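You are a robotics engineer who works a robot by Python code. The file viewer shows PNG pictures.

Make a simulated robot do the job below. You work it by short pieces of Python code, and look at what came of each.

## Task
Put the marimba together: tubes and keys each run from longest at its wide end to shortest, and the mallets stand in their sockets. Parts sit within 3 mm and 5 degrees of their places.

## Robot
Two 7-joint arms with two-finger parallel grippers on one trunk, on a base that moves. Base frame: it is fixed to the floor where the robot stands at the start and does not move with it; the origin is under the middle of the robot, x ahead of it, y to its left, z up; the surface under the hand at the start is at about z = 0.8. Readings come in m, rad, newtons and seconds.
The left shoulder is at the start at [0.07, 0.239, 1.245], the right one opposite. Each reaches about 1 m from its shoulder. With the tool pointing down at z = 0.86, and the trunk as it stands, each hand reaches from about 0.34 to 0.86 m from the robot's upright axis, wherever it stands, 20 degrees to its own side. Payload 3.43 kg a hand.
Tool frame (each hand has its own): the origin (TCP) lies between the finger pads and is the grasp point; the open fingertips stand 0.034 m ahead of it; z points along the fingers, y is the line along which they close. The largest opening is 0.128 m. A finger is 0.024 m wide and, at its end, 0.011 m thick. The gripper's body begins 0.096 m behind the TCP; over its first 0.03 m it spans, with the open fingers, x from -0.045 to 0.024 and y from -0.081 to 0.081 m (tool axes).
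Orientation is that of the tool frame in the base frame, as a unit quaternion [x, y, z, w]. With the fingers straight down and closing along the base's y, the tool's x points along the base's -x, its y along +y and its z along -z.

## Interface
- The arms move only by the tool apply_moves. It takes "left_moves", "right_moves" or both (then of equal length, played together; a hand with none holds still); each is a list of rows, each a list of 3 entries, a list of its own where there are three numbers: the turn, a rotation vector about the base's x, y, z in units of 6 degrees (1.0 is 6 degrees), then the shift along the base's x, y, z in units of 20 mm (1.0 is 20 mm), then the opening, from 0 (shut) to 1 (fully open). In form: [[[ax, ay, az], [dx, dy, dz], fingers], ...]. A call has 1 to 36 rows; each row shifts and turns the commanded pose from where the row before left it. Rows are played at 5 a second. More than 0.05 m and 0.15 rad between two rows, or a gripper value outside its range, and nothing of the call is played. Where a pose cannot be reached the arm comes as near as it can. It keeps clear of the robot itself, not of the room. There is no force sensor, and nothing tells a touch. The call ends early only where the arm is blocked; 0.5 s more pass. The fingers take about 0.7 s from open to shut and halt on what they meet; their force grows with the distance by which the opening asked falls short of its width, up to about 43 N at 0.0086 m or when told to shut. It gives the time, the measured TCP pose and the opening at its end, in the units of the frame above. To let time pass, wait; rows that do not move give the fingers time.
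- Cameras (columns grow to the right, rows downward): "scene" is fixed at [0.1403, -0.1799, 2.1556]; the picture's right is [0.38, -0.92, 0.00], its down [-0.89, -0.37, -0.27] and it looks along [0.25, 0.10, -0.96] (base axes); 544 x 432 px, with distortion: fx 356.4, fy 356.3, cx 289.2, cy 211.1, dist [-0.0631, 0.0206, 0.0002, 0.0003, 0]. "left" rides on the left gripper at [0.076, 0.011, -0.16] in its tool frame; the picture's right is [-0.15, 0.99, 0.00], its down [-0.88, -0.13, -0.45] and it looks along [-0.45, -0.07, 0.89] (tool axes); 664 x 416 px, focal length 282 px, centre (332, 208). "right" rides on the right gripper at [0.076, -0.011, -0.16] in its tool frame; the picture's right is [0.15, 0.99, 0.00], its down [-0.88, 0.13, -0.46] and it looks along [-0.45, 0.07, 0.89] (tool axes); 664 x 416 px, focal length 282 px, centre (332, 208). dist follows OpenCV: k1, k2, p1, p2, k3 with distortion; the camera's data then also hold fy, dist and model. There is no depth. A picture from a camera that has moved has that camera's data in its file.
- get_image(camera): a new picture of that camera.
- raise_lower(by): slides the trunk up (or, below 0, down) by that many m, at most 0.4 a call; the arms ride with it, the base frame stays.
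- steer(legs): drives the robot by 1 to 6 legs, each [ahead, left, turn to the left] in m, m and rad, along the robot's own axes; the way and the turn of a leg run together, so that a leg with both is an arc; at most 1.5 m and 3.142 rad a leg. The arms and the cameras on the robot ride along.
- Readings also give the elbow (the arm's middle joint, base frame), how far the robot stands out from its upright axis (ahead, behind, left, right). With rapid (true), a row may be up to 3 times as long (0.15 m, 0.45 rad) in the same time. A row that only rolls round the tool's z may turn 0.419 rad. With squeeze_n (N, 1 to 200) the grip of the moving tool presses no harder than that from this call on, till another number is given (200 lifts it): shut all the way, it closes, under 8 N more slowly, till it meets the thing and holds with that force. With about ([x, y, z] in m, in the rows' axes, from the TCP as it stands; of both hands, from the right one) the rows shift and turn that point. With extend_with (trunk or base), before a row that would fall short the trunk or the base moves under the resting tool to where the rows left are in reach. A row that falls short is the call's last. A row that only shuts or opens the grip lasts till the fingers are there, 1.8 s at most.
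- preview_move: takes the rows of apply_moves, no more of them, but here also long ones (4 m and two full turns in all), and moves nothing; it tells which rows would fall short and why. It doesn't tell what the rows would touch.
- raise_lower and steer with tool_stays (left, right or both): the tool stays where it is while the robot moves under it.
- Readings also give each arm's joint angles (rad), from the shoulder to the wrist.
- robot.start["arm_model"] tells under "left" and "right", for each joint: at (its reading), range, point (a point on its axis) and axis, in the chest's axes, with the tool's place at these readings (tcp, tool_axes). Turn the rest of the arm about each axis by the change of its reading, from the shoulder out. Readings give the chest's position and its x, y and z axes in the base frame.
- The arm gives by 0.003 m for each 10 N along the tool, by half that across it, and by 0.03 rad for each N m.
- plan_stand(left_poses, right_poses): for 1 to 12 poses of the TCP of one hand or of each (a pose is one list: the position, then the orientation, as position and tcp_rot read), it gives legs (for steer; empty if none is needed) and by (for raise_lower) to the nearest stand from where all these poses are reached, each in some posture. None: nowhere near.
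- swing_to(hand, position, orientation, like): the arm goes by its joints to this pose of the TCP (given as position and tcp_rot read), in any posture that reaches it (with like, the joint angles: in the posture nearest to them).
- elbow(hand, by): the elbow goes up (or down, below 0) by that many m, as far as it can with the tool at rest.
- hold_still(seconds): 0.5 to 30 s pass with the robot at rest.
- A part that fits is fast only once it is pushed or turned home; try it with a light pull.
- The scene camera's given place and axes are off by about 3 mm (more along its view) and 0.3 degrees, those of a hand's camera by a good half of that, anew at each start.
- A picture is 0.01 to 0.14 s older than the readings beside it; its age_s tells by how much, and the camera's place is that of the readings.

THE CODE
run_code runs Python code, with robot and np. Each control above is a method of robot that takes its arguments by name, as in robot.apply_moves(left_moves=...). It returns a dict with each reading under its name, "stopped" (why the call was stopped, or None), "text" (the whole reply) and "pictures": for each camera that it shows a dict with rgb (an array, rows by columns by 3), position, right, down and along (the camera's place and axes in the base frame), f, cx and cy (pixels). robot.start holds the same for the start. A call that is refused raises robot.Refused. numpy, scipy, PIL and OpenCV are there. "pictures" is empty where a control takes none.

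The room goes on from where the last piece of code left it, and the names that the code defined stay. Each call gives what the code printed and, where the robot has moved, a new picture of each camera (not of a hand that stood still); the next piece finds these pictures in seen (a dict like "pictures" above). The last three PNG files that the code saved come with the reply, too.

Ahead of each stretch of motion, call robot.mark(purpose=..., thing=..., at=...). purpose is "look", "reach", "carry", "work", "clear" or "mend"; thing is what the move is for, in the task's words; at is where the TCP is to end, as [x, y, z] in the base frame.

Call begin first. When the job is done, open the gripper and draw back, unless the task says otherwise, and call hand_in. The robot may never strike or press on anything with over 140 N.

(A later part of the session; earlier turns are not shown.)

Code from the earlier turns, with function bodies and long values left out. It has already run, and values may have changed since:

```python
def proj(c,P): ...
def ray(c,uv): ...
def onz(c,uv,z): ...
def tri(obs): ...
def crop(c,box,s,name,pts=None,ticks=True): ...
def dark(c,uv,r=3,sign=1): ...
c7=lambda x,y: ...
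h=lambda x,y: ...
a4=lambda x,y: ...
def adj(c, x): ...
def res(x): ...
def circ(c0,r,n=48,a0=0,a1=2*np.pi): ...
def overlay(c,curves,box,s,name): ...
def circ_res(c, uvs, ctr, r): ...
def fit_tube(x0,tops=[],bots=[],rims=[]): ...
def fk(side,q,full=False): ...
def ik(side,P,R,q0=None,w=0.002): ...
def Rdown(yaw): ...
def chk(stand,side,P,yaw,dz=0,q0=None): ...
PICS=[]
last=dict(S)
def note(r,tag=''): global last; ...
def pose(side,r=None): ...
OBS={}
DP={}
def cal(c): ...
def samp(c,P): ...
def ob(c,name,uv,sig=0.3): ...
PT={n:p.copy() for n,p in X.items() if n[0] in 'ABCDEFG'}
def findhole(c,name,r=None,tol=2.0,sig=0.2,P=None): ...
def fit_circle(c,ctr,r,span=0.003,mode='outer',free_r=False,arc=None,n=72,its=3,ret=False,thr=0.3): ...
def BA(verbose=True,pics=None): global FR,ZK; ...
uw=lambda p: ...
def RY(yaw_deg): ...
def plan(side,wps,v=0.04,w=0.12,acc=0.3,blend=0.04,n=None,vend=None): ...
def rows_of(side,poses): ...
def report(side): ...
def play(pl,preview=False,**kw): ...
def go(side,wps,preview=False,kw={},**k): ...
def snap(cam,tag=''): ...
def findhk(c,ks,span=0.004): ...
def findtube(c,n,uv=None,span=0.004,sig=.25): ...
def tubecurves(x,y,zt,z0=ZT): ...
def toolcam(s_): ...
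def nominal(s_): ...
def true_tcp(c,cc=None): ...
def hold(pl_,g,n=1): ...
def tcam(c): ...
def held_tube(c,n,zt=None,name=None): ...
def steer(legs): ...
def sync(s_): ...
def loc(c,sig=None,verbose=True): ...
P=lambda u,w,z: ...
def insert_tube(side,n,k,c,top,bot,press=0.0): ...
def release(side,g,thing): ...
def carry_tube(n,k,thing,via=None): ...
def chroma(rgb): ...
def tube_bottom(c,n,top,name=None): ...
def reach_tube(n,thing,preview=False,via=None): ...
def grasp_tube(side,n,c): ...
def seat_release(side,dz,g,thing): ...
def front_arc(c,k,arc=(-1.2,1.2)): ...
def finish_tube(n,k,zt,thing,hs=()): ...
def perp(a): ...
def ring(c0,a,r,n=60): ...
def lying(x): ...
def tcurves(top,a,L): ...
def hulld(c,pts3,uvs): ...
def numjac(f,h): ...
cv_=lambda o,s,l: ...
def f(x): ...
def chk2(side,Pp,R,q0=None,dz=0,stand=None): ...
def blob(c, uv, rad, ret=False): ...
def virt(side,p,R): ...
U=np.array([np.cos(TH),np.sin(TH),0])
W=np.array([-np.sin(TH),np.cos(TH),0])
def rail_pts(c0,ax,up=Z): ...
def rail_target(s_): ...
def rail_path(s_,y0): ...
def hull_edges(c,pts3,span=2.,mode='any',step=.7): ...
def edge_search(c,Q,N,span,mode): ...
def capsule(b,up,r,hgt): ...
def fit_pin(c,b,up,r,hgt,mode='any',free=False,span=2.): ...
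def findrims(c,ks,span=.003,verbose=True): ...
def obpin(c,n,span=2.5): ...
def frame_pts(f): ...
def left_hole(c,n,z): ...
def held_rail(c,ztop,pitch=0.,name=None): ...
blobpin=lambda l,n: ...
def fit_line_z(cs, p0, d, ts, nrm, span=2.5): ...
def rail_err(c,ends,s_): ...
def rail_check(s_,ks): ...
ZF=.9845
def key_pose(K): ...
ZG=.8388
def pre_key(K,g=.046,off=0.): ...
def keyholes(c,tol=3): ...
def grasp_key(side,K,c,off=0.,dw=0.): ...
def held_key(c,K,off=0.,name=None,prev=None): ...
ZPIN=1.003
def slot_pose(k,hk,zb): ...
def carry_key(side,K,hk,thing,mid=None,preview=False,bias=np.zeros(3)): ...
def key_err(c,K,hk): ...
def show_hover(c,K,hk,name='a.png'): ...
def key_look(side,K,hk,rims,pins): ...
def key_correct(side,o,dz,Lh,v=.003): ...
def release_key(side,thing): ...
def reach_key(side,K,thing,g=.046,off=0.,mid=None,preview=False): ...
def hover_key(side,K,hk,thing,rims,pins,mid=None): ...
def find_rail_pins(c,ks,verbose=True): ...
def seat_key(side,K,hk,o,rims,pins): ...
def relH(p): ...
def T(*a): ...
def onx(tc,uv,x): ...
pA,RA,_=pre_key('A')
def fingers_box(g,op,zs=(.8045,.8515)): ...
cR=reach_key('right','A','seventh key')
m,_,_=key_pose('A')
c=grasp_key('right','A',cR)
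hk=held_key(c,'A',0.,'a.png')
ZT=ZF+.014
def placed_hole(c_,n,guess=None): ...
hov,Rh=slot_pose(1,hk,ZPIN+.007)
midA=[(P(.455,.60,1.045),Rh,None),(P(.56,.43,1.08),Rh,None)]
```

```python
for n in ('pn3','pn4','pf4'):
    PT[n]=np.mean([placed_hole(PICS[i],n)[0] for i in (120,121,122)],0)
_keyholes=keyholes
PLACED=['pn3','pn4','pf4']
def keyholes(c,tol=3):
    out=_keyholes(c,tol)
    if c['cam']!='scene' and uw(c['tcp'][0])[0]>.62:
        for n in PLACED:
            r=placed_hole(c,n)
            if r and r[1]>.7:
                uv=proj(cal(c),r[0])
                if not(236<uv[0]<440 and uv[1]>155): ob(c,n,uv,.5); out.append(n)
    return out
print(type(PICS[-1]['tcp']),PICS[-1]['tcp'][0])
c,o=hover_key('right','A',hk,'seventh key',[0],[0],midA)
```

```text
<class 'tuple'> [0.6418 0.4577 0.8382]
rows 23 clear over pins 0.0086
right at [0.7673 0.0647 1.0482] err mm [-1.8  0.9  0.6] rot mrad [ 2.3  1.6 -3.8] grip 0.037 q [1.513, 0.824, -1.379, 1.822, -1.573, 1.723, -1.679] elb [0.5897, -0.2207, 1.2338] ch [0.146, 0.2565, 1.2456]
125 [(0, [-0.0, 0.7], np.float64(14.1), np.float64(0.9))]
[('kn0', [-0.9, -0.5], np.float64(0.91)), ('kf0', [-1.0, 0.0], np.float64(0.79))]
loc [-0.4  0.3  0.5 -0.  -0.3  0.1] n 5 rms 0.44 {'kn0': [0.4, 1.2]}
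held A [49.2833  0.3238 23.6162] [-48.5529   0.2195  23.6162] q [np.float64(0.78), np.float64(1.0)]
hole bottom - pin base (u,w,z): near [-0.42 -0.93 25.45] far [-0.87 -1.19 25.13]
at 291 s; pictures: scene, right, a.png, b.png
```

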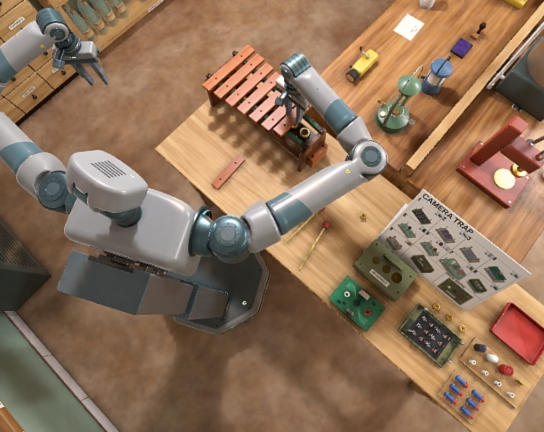

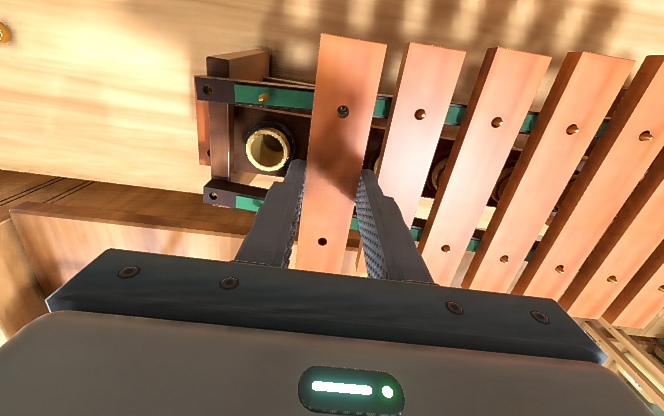

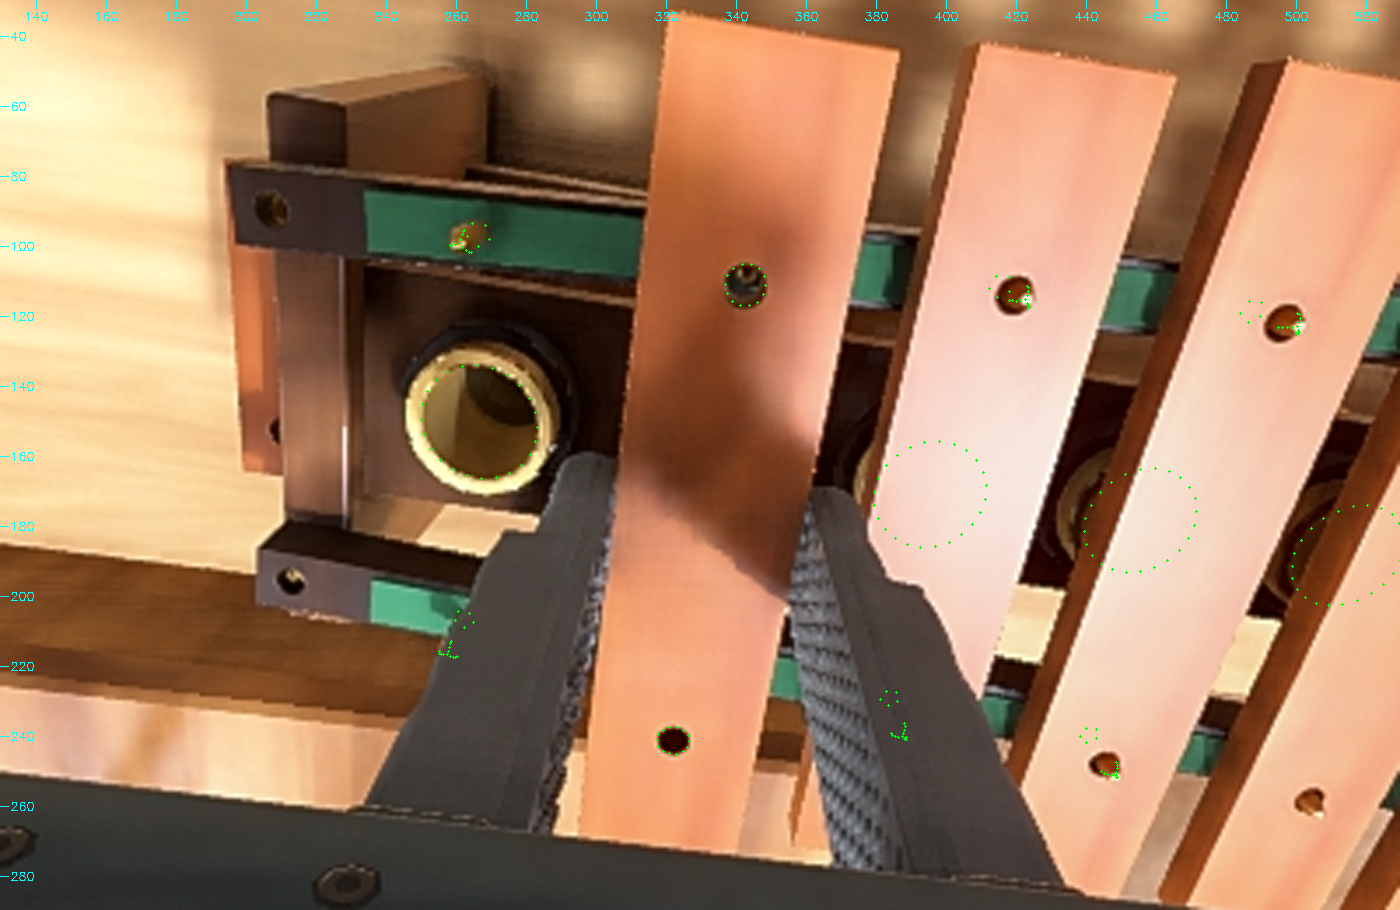

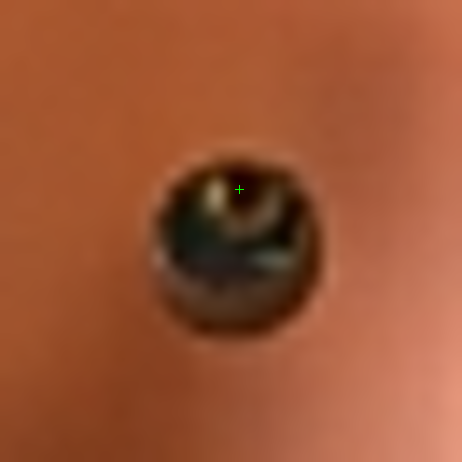

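```python
o=[x+W*.0002+U*.0002 for x in o]
c,o=seat_key('right','A',hk,o,[0],[0])
```

```text
right at [0.769  0.0644 1.033 ] err mm [-0.8 -0.1  0.2] rot mrad [-1.6  2.3 -1.8] grip 0.037 q [1.491, 0.826, -1.386, 1.822, -1.592, 1.705, -1.684] elb [0.5891, -0.2239, 1.2264] ch [0.1461, 0.2566, 1.2456]
loc [-0.6  0.1  0.6  0.1 -0.4  0.3] n 5 rms 0.3 {}
held A [49.3214  0.3041 23.6162] [-48.5725   0.2068  23.6162] q [np.float64(0.75), np.float64(0.92)]
hole bottom - pin base (u,w,z): near [ 0.38 -1.1  11.58] far [-0.07 -1.23 11.22]
held A [49.3214  0.3041 23.6162] [-48.5725   0.2068  23.6162] q [np.float64(0.75), np.float64(0.92)]
right at [0.7691 0.0633 1.0216] err mm [-0.7 -1.2  1.2] rot mrad [ 0.3  2.  -1.8] grip 0.037 q [1.475, 0.826, -1.391, 1.822, -1.607, 1.689, -1.684] elb [0.588, -0.2229, 1.2211] ch [0.1458, 0.2565, 1.2457]
loc [-0.3 -0.5 -0.1  0.3 -0.1 -0.2] n 5 rms 0.19 {}
held A [49.5069  0.3176 23.6162] [-48.5278   0.1797  23.6162] q [np.float64(0.64), np.float64(1.0)]
hole bottom - pin base (u,w,z): near [ 0.78 -0.48  0.51] far [ 0.33 -0.8   0.35]
at 294 s; pictures: scene, right, a.png, b.png
```

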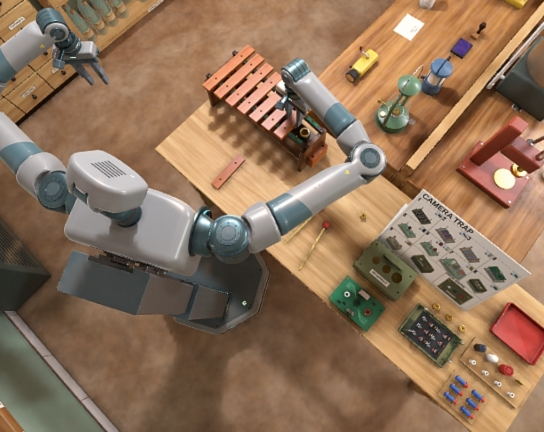

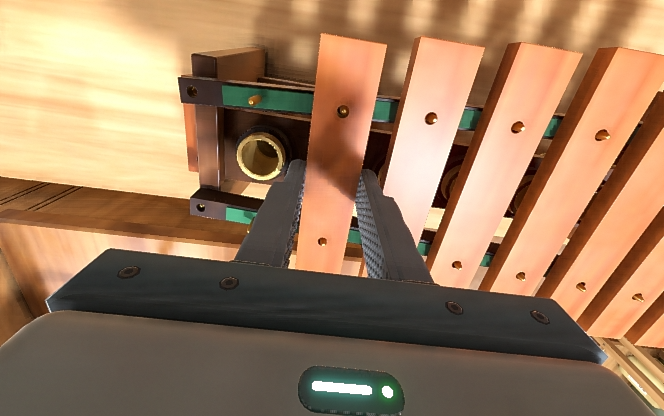

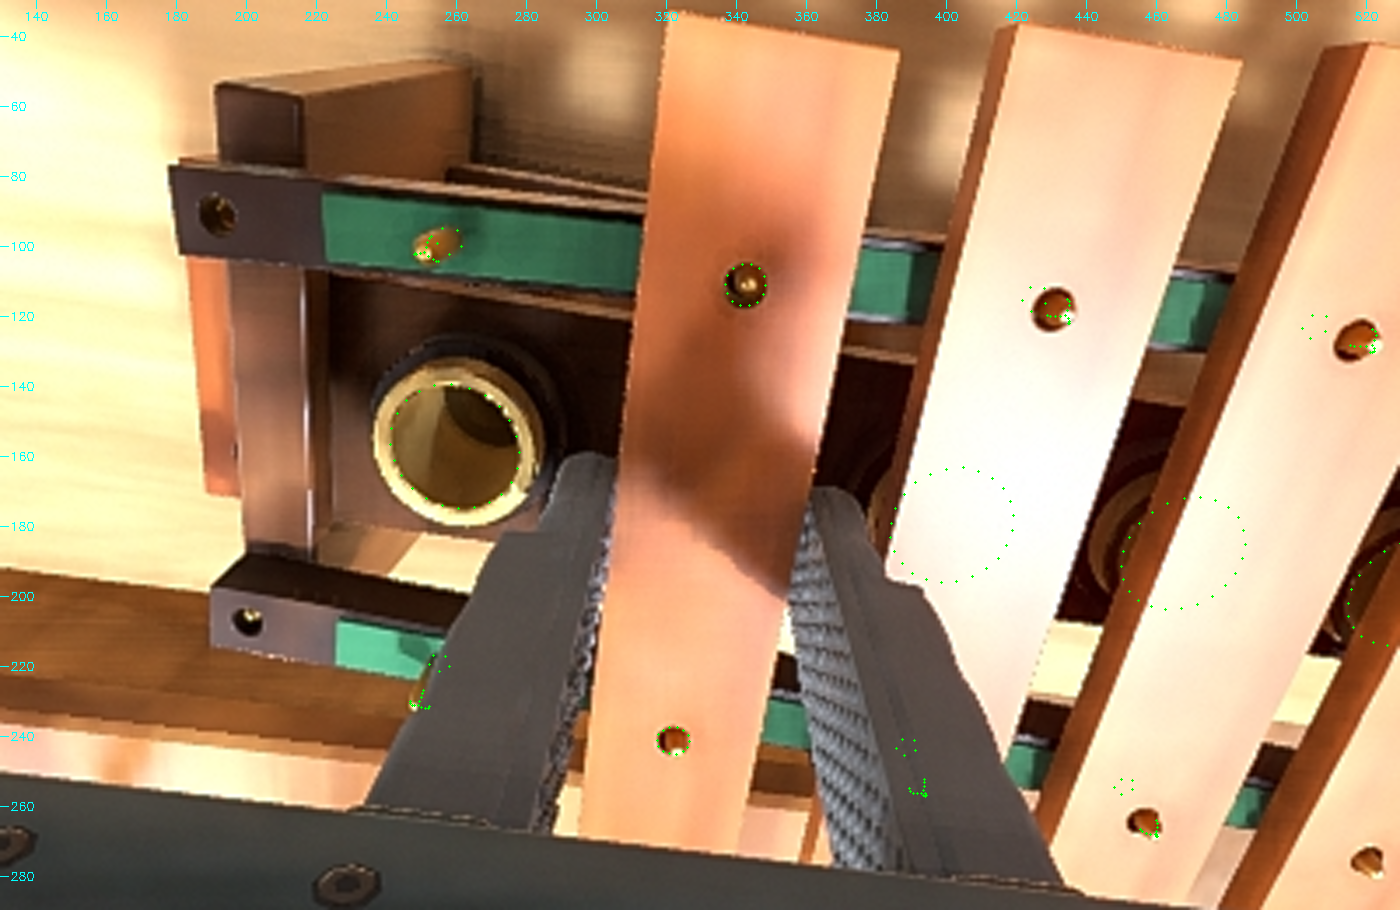

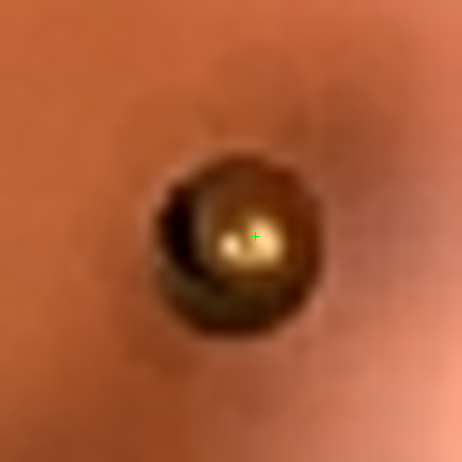

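```python
release_key('right','seventh key')
c=snap('right','released A'); findrims(c,[0]); loc(c,verbose=False); find_rail_pins(c,[0]); keyholes(c); loc(c)
for n,src in (('pn2',(125,126,127,c['i'])),('pf3',(125,126,127,c['i'])),('pn1',(c['i'],))):
    rs=[placed_hole(PICS[i],n) for i in src]; print(n,[(np.round((uw(r[0])-uw(np.r_[PT['k'+n[1:]][:2],ZT]))*1000,2),round(r[1],2)) for r in rs if r])
    PT[n]=np.mean([r[0] for r in rs if r],0); PLACED.append(n)
print([n for n in PT if n[0] not in 'kqp'])
for n,uv in (('pen',(191.5,91)),('pef',(200,207))):
    ctr=onz(cal(PICS[127]),uv,.9825); L_=[]
    for i in (120,121,122,125,126,127,c['i']):
        cc=cal(PICS[i]); c1,r_,q=fit_circle(cc,ctr,.0036,span=.002,mode='outer',free_r=True,n=36); L_.append(np.r_[uw(c1)*1000,r_*1000,q])
    print(n,np.round(L_,2))
reach_key('right','D','last key',preview=True)
```

```text
right at [0.7683 0.064  1.0203] err mm [-1.5 -0.5 -1.1] rot mrad [ 0.7  3.9 -1.8] grip 0.0429 q [1.471, 0.826, -1.393, 1.826, -1.609, 1.688, -1.682] elb [0.589, -0.2254, 1.2209] ch [0.1459, 0.2565, 1.2456]
128 [(0, [1.5, -0.2], np.float64(14.2), np.float64(0.82))]
[('kn0', [-0.5, -0.2], np.float64(0.88)), ('kf0', [-1.2, -0.9], np.float64(0.73))]
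loc [-0.3 -1.3  0.5  0.4 -0.3  0.1] n 4 rms 0.19 {}
pn2 [(array([-0.01, -1.01,  0.  ]), np.float64(0.75)), (array([ 0.01, -1.09,  0.  ]), np.float64(0.78)), (array([-0.04, -0.91,  0.  ]), np.float64(0.83)), (array([-0.07, -0.42,  0.  ]), np.float64(0.67))]
pf3 [(array([-0.24, -1.13,  0.  ]), np.float64(0.69)), (array([-0.34, -1.27,  0.  ]), np.float64(0.89)), (array([-0.23, -1.22,  0.  ]), np.float64(0.86)), (array([-0.16, -1.23,  0.  ]), np.float64(0.86))]
pn1 [(array([ 1.29, -0.6 ,  0.  ]), np.float64(0.58))]
['A0', 'A1', 'B0', 'B1', 'C0', 'C1', 'D0', 'D1', 'E0', 'E1', 'F0', 'F1', 'G0', 'G1', 'H0', 'H1', 'sf', 'sn', 'h0', 'h1', 'h2', 'h3', 'h4', 'h5', 'h6', 'h7', 'tNn', 'tNf', 'tWn', 'tWf', 't1', 't2', 't3', 't5', 't4', 't6', 't7', 't8', 'ra0', 'rb0', 'ra1', 'rb1', 'mNn', 'mNf', 'mWn', 'mWf', 'rWf']
pen [[657.53 221.28 982.5    3.37   0.86]
 [657.28 221.4  982.5    3.35   0.81]
 [657.18 221.58 982.5    3.71   0.81]
 [657.44 221.19 982.5    3.39   0.78]
 [657.29 221.26 982.5    3.52   0.75]
 [657.66 221.18 982.5    3.38   0.75]
 [657.18 221.12 982.5    3.57   0.69]]
pef [[744.31 222.4  982.5    3.47   0.78]
 [744.37 222.13 982.5    3.33   0.78]
 [744.33 222.37 982.5    3.41   0.86]
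 [744.04 222.05 982.5    3.47   0.92]
 [744.22 222.04 982.5    3.38   0.94]
 [744.23 221.85 982.5    3.35   0.83]
 [744.24 221.82 982.5    3.31   0.89]]
17 every row is in reach
at 294 s; pictures: scene, right
```

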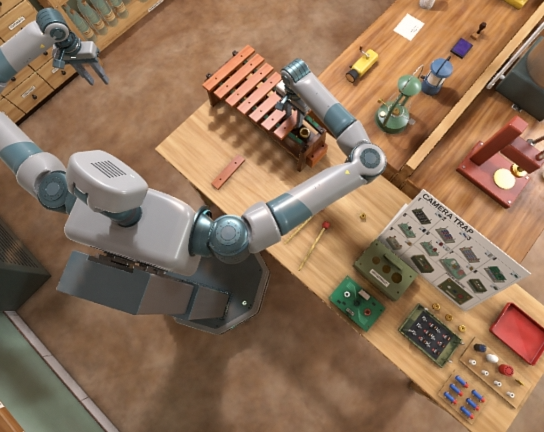

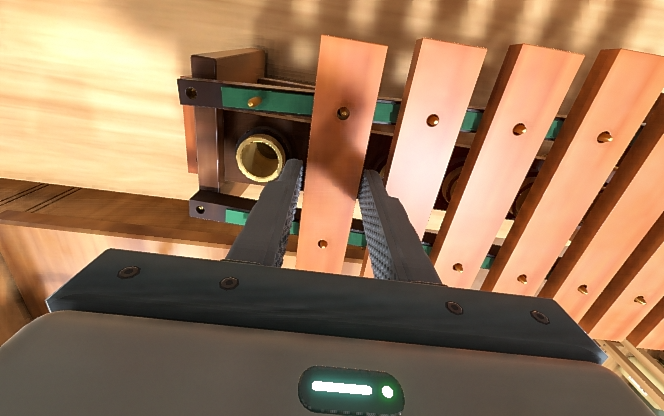

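```python
PT['pen']=P(.65737,.2213,.9825); PT['pef']=P(.74425,.2221,.9825); PLACED[:]=['pen','pef','pn2','pn3','pf3']
cR=reach_key('right','D','last key')
```

```text
right at [0.5462 0.2588 0.8884] err mm [-1.5  1.2  0.4] rot mrad [ 2.  -0.3 -2.4] grip 0.0458 q [1.276, 0.422, -1.616, 2.26, -1.888, 1.611, -0.894] elb [0.6436, -0.0664, 1.1206] ch [0.1459, 0.26, 1.2398]
[('D0', np.float64(3.68))]
loc [-0.5  0.2 -0.  -0.1 -0.2 -0. ] n 1 rms 0.02 {}
at 298 s; pictures: scene, right
```

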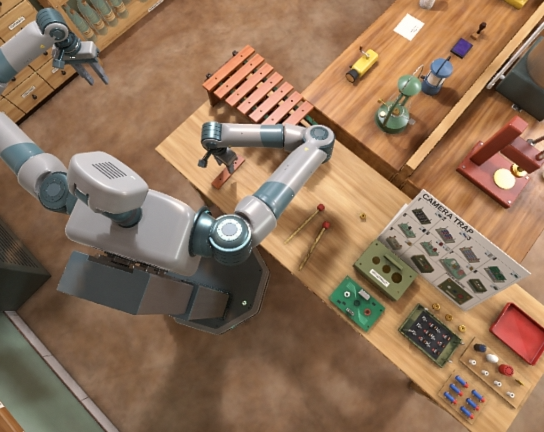

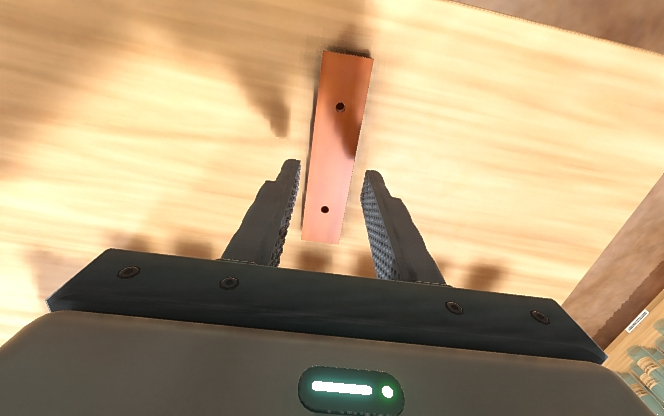

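```python
m,_,_=key_pose('D'); robot.mark(purpose='reach',thing='last key',at=[m[0],m[1],ZG])
c=grasp_key('right','D',cR); print(c['grip'])
hk=held_key(c,'D',0.,'a.png')
hov,Rh=slot_pose(0,hk,ZPIN+.007)
midD=[(P(.475,.385,1.05),Rh,None),(P(.60,.31,1.075),Rh,None)]
carry_key('right','D',hk,'last key',midD,preview=True)
```

```text
tip-cmd [-0.2909 -0.1013 -0.0568] rot [ 2.1431  0.3323 -1.3676]
right at [0.5478 0.2574 0.8385] err mm [-0.2 -0.3 -0.3] rot mrad [ 0.3  2.  -2.4] grip 0.0368 q [1.203, 0.426, -1.676, 2.203, -1.997, 1.564, -0.935] elb [0.6316, -0.0728, 1.091] ch [0.1459, 0.2599, 1.2398]
0.0368
held D [45.8575 -0.157  24.644 ] [-45.6804   0.267   24.644 ] q [np.float64(0.61), np.float64(1.0)]
rows 20 clear over pins 0.0085
20 every row is in reach
at 300 s; pictures: scene, right, a.png
```

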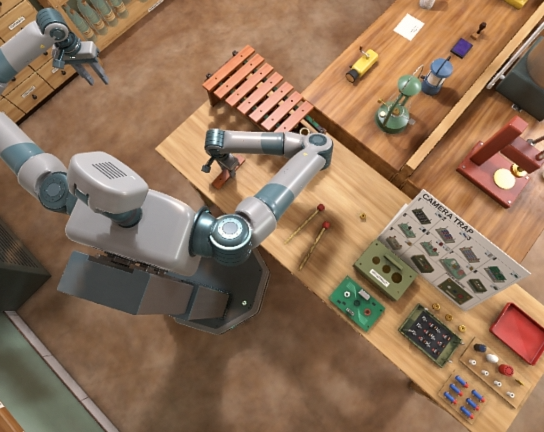

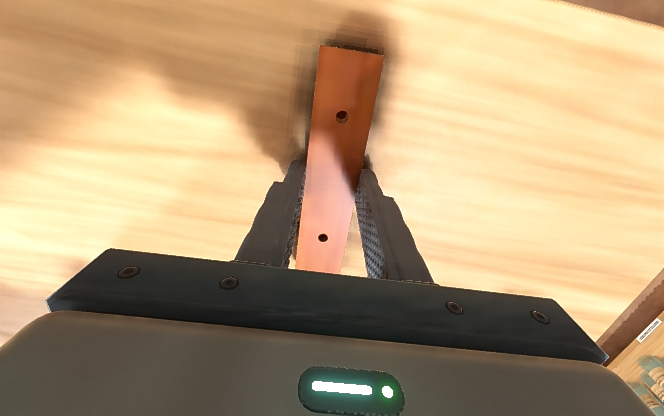

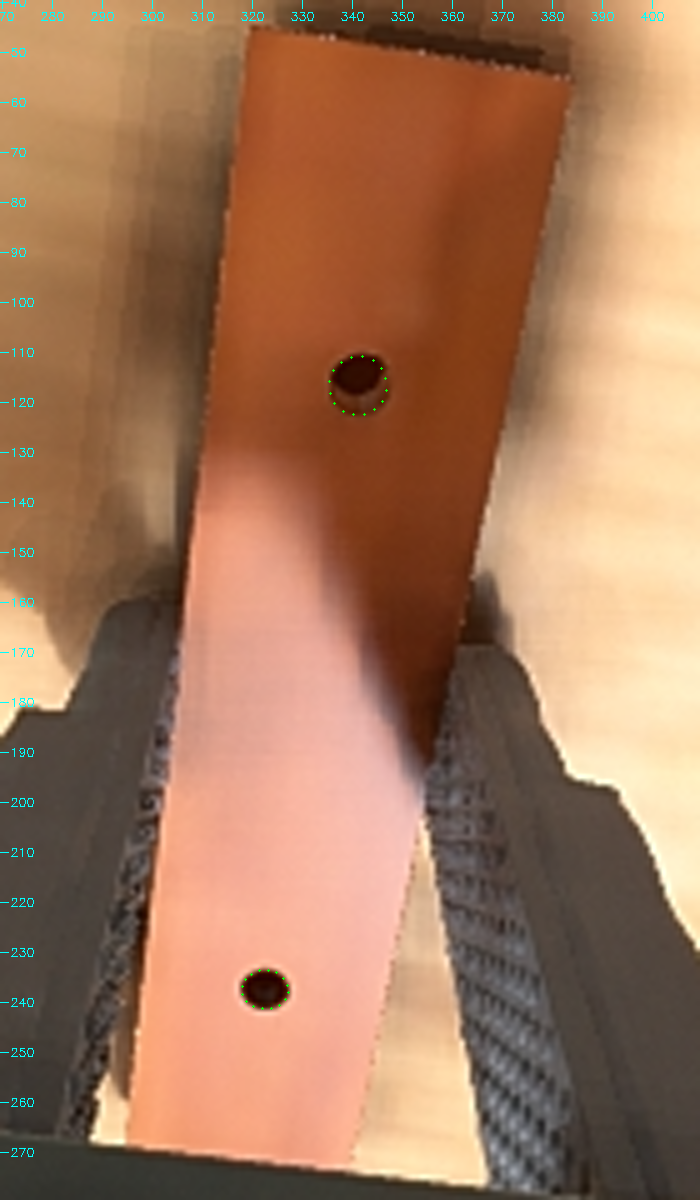

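```python
hk[0][1]=.00015
c,o=hover_key('right','D',hk,'last key',[],[],midD)
```

```text
rows 20 clear over pins 0.0085
right at [0.7498 0.009  1.0489] err mm [ 0.2 -2.2  0.3] rot mrad [ 2.6  3.6 -3.1] grip 0.0368 q [1.491, 0.951, -1.337, 1.888, -1.56, 1.744, -1.738] elb [0.5549, -0.2643, 1.2279] ch [0.146, 0.2577, 1.2415]
131 []
[]
loc [-0.6  0.3  0.1 -0.1 -0.1  0.1] n 3 rms 0.19 {}
held D [45.9509  0.187  24.644 ] [-45.6203   0.2962  24.644 ] q [np.float64(0.89), np.float64(1.0)]
hole bottom - pin base (u,w,z): near [ 0.95 -2.22 25.1 ] far [ 0.56 -2.49 24.67]
at 305 s; pictures: scene, right, a.png, b.png
```

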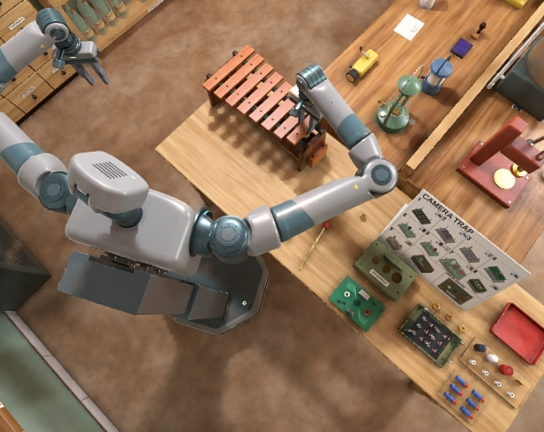

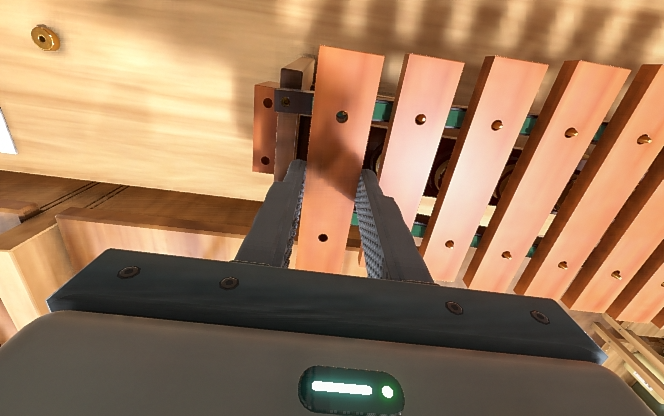

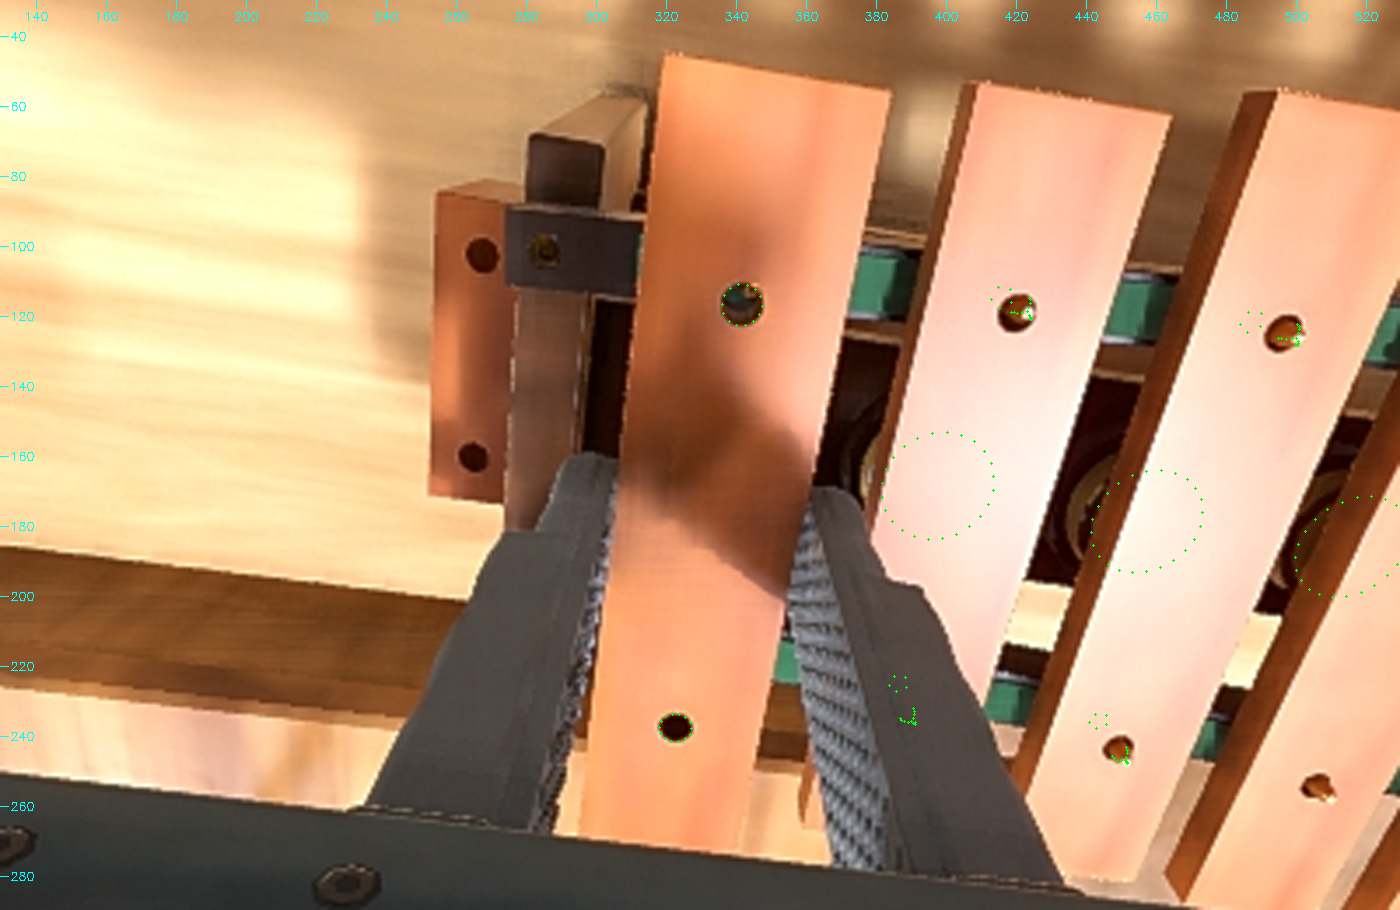

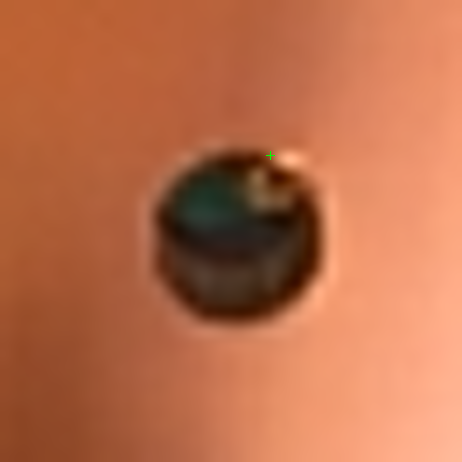

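```python
o=[x+W*.0005-U*.0002 for x in o]
c,o=seat_key('right','D',hk,o,[],[])
```

```text
right at [0.7489 0.0134 1.0334] err mm [-0.8  0.2 -0.9] rot mrad [ 2.6  3.6 -3.1] grip 0.0368 q [1.468, 0.948, -1.344, 1.894, -1.581, 1.723, -1.733] elb [0.5569, -0.2643, 1.2183] ch [0.1459, 0.2577, 1.2415]
loc [ 0.4 -0.5  0.7  0.1 -0.   0.4] n 4 rms 0.3 {}
held D [45.9332  0.1891 24.644 ] [-45.6035   0.2643  24.644 ] q [np.float64(0.94), np.float64(1.0)]
hole bottom - pin base (u,w,z): near [-0.31  0.84 10.9 ] far [-0.69  0.48 10.48]
held D [45.9332  0.1891 24.644 ] [-45.6035   0.2643  24.644 ] q [np.float64(0.94), np.float64(1.0)]
right at [0.7497 0.0128 1.0223] err mm [-0.  -0.4 -0.3] rot mrad [ 2.3  1.6 -3.1] grip 0.0368 q [1.449, 0.949, -1.349, 1.899, -1.6, 1.705, -1.733] elb [0.5542, -0.2671, 1.2155] ch [0.1457, 0.2577, 1.2416]
loc [ 0.1 -1.5  0.4  0.3 -0.1  0.5] n 4 rms 0.35 {'pen': [0.3, -0.7]}
held D [45.8463  0.2537 24.644 ] [-45.7038   0.2959  24.644 ] q [np.float64(0.72), np.float64(0.89)]
hole bottom - pin base (u,w,z): near [-0.51  0.65 -0.29] far [-0.91  0.28 -0.46]
at 308 s; pictures: scene, right, a.png, b.png
```

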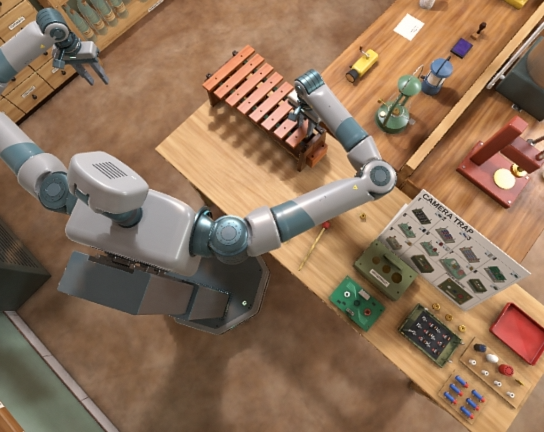

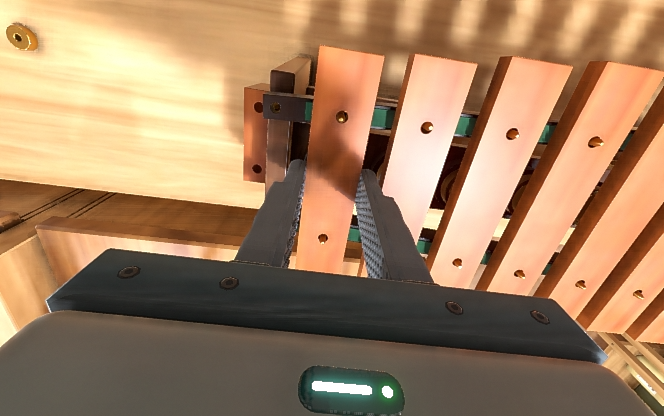

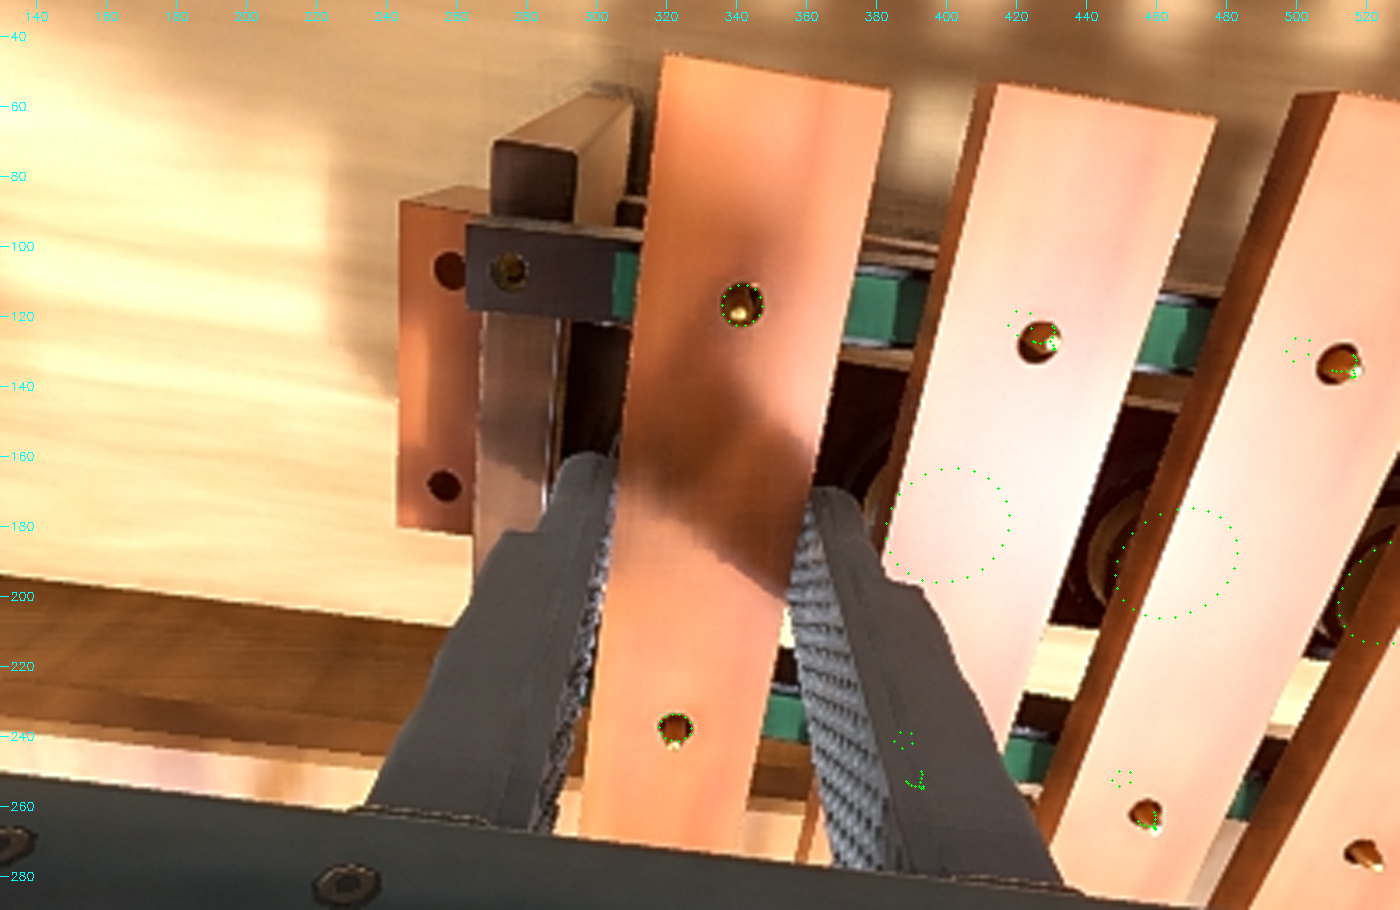

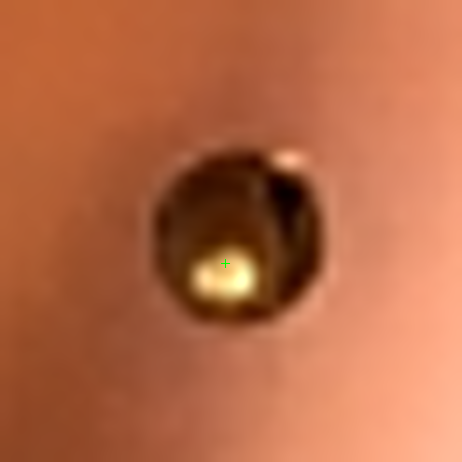

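```python
release_key('right','last key')
print({n:np.round(uw(PT[n]),4) for n in ('sn','sf')},[(k,np.round(v[0],1)) for k,v in OBS.items() if k[1] in('sn','sf')])
res={}
for n in ('sn','sf'):
    for c_ in PICS:
        if c_['cam']=='scene': continue
        cc=cal(c_); d=(PT[n]-cc['position'])@cc['along']
        if not 0<d<.45: continue
        uv=proj(cc,PT[n])
        if not(12<uv[0]<650 and 12<uv[1]<250): continue
        ctr,r_,q=fit_circle(cc,PT[n],.0046,span=.003,mode='up',free_r=True,n=36)
        ctr,r_,q=fit_circle(cc,ctr,r_,span=.0015,mode='up',free_r=True,n=36)
        if q>.8 and .0035<r_<.006:
            res.setdefault(n,[]).append((c_['i'],proj(cc,ctr))); print(n,c_['i'],c_['tag'],c_['i'] in DP,np.round(uv),np.round((uw(ctr)-uw(PT[n]))*1000,1),round(r_*1000,2),round(q,2),'cam',np.round(uw(cc['position']),2))
```

```text
right at [0.7492 0.0124 1.0224] err mm [-0.5 -0.8 -1.2] rot mrad [ 2.3  1.6 -3.1] grip 0.0429 q [1.447, 0.949, -1.349, 1.899, -1.6, 1.703, -1.733] elb [0.5572, -0.2642, 1.2171] ch [0.1457, 0.2578, 1.2415]
{'sn': array([0.6693, 0.1951, 0.9133]), 'sf': array([0.7295, 0.195 , 0.9124])} [((5, 'sn'), array([292.3, 199. ])), ((5, 'sf'), array([275.3, 230.6])), ((0, 'sn'), array([311.4, 155.2])), ((0, 'sf'), array([321.6, 144.6])), ((6, 'sn'), array([126.1,  75.4])), ((6, 'sf'), array([63.2, 86.5]))]
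sn 5 stand True [292. 199.] [ 0.2 -0.8  0. ] 4.5 1.0 cam [0.49 0.16 1.27]
sn 6 over t1 True [126.  76.] [-0.3 -0.3  0. ] 4.54 1.0 cam [0.49 0.21 1.18]
sn 9 grip t1 True [59. 80.] [-1.1 -0.3  0. ] 4.6 1.0 cam [0.49 0.21 1.12]
sn 125 hover A True [208.  93.] [-2.4 -0.9  0. ] 4.29 0.83 cam [0.63 0.31 1.21]
sn 126  True [202.  93.] [-1.9 -2.7  0. ] 4.27 0.83 cam [0.63 0.31 1.19]
sn 127  True [197.  94.] [-1.  -4.4  0. ] 4.38 0.83 cam [0.63 0.31 1.18]
sn 131 hover D True [268. 101.] [ 1.2 -0.2  0. ] 4.61 1.0 cam [0.63 0.25 1.21]
sn 132  True [261. 104.] [ 1.2 -0.2  0. ] 4.57 1.0 cam [0.63 0.25 1.19]
sn 133  True [259. 106.] [ 1.2 -0.1  0. ] 4.59 0.92 cam [0.63 0.25 1.18]
sf 5 stand True [275. 230.] [ 0.1 -0.9  0. ] 4.37 1.0 cam [0.49 0.16 1.27]
sf 6 over t1 True [63. 87.] [-0.4 -0.4  0. ] 4.52 1.0 cam [0.49 0.21 1.18]
sf 131 hover D True [265. 160.] [ 0.8 -0.2  0. ] 4.59 0.97 cam [0.63 0.25 1.21]
sf 132  True [259. 165.] [ 0.6 -0.3  0. ] 4.61 0.97 cam [0.63 0.25 1.19]
sf 133  True [257. 168.] [ 0.5 -0.2  0. ] 4.53 1.0 cam [0.63 0.25 1.18]
at 309 s; pictures: scene, right
```

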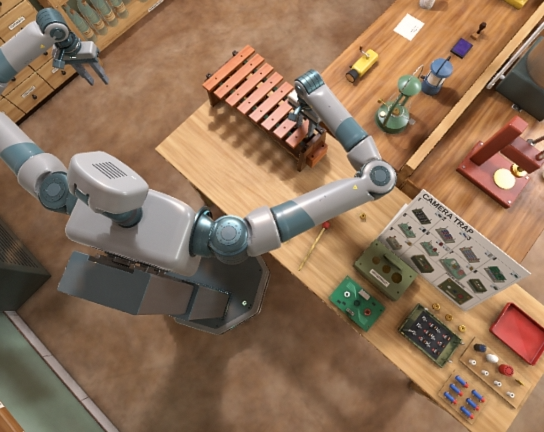

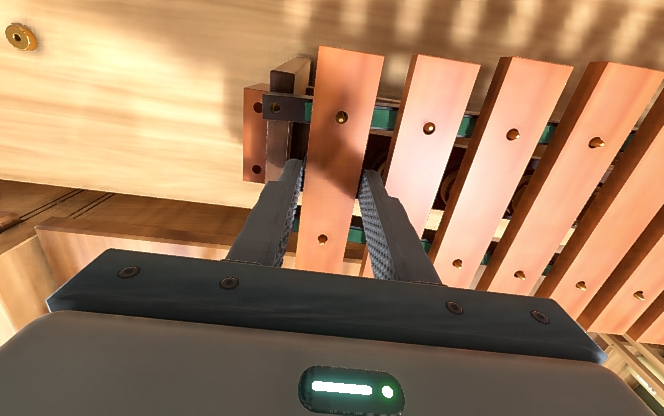

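```python
for n in res:
    ob_=[(cal(PICS[i]),uv) for i,uv in res[n] if i not in (125,126,127)]
    p,e=tri(ob_); print(n,np.round(uw(p),4),e)
c5=PICS[5]; crop(c5,(250,150,350,260),8,'a.png')
mc=np.array([.42,-.14,.81]); L_=[]
for c_ in PICS:
    if c_['cam']=='scene': continue
    cc=cal(c_); pts=np.array([[.549,-.144,.814],[.364,-.069,.804],[.489,-.189,.814],[.29,-.16,.804]])
    d=(pts-cc['position'])@cc['along']
    if (d>0).all():
        uv=proj(cc,pts); vis=(uv[:,0]>5)&(uv[:,0]<658)&(uv[:,1]>5)&(uv[:,1]<250)
        if vis.sum()>=2: L_.append(c_['i']); print(c_['i'],c_['cam'],c_['tag'],c_['i'] in DP,vis*1,np.round(d,2),np.round(cc['position'],2))
cS=snap('scene'); crop(cS,(270,130,380,280),7,'b.png')
```

```text
sn [0.6709 0.1944 0.9104] [[-0.1, -0.0], [-0.1, -0.2], [-0.4, -0.2], [0.1, -0.0], [0.2, 0.0], [0.2, -0.0]]
sf [0.7308 0.1944 0.9105] [[0.0, -0.0], [-0.1, -0.1], [-0.1, -0.1], [0.0, 0.0], [0.0, 0.1]]
1 left start True [1 0 1 0] [0.46 0.38 0.44 0.36] [0.6  0.29 1.33]
2 right start True [1 1 1 1] [0.5  0.43 0.47 0.39] [ 0.38 -0.27  1.27]
5 right stand True [1 0 1 0] [0.41 0.34 0.38 0.3 ] [ 0.52 -0.02  1.27]
12 right  True [1 1 1 1] [0.45 0.43 0.47 0.48] [ 0.53 -0.12  1.31]
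27 right over t4 True [0 0 1 1] [0.24 0.23 0.27 0.28] [ 0.34 -0.21  1.14]
41 right over t2 True [1 1 1 1] [0.3  0.29 0.32 0.34] [ 0.65 -0.11  1.12]
42 right  False [1 0 1 0] [0.25 0.24 0.28 0.29] [ 0.65 -0.11  1.07]
47 right over t3 True [0 0 1 1] [0.23 0.22 0.25 0.27] [ 0.55 -0.19  1.09]
49 right hover h0 True [1 1 0 0] [0.46 0.45 0.48 0.5 ] [0.77 0.09 1.19]
53 right pre t4 True [0 1 1 1] [0.14 0.26 0.21 0.36] [ 0.65 -0.13  0.96]
54 right grip t4 False [1 1 1 1] [0.09 0.22 0.16 0.32] [ 0.62 -0.14  0.91]
60 right over rb True [1 0 1 0] [0.23 0.15 0.21 0.13] [ 0.5  -0.09  1.05]
61 right at rb True [1 0 1 0] [0.19 0.11 0.17 0.09] [ 0.5  -0.08  1.  ]
62 right grip rb True [1 0 1 0] [0.19 0.11 0.17 0.09] [ 0.5  -0.08  1.  ]
74 right over ra True [1 0 1 0] [0.23 0.15 0.21 0.13] [ 0.51 -0.05  1.05]
76 right grip ra True [1 0 1 0] [0.19 0.11 0.17 0.09] [ 0.51 -0.05  1.  ]
99 left over F True [0 1 0 1] [0.32 0.24 0.3  0.23] [0.41 0.07 1.05]
111 right over H True [1 0 1 0] [0.24 0.16 0.21 0.13] [ 0.46 -0.34  1.05]
118 right over H2 True [1 0 1 0] [0.24 0.16 0.21 0.13] [ 0.46 -0.34  1.05]
119 right grip H False [1 0 1 0] [0.19 0.11 0.17 0.09] [ 0.46 -0.34  1.  ]
at 309 s; pictures: a.png, b.png
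```

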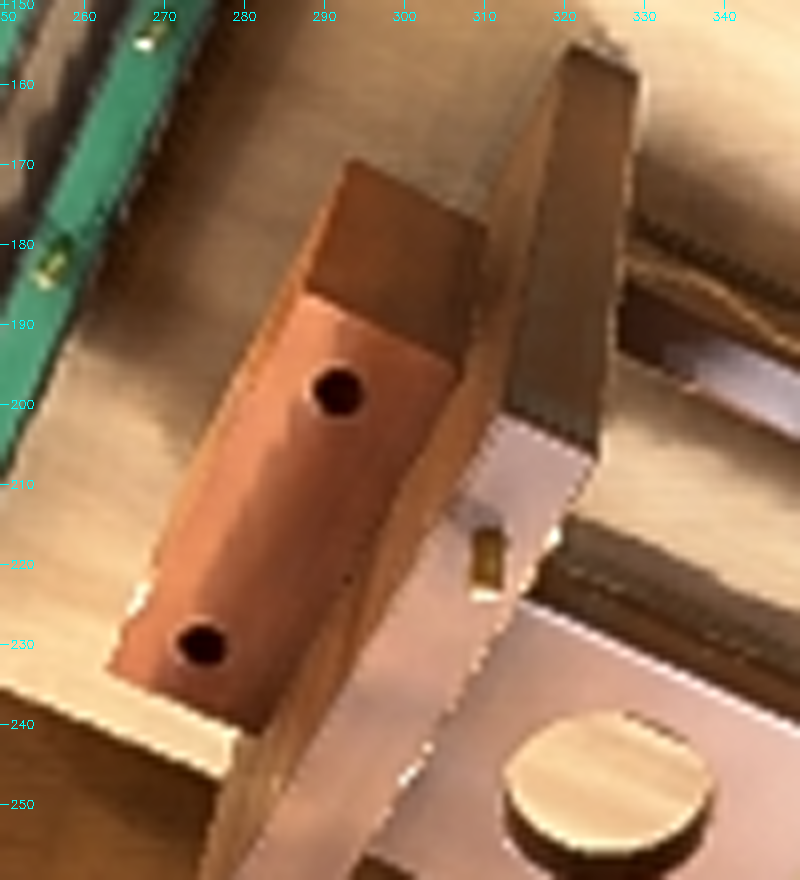

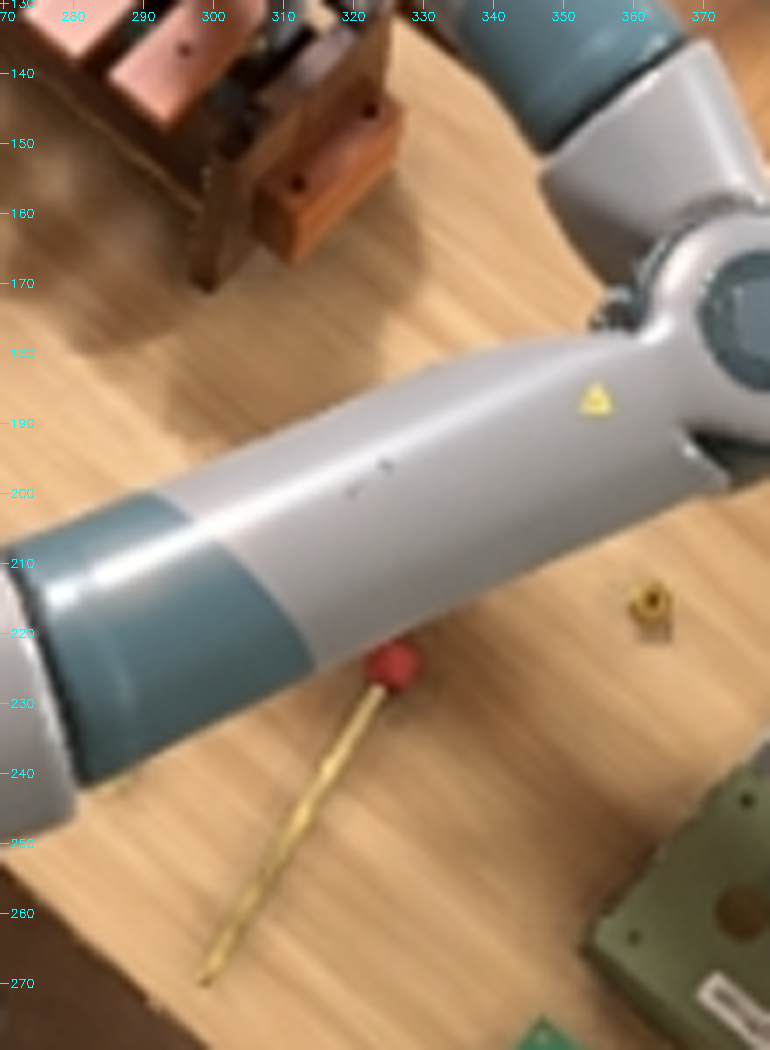

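```python
PT['sn']=P(.6709,.1944,.9105); PT['sf']=P(.7308,.1944,.9105)
c5c=cal(PICS[5]); t_=onz(c5c,(287.3,185.5),.9105); print('top corner',uw(t_),uw(onz(c5c,(306.5,196),.9105)),uw(onz(c5c,(263,233),.9105)))
for z in (.85,.86,.87): print(z,proj(c5c,np.r_[t_[:2],z]))
crop(PICS[41],(0,0,664,300),2.2,'a.png'); crop(PICS[47],(30,0,370,120),4.2,'b.png'); crop(PICS[54],(0,0,664,300),2.2,'c.png')
```

```text
top corner [0.6557 0.1806 0.9105] [0.6573 0.2111 0.9105] [0.7441 0.1806 0.9105]
0.85 [292.5569 170.8138]
0.86 [291.7743 172.9961]
0.87 [290.9591 175.2694]
at 309 s; pictures: a.png, b.png, c.png
```

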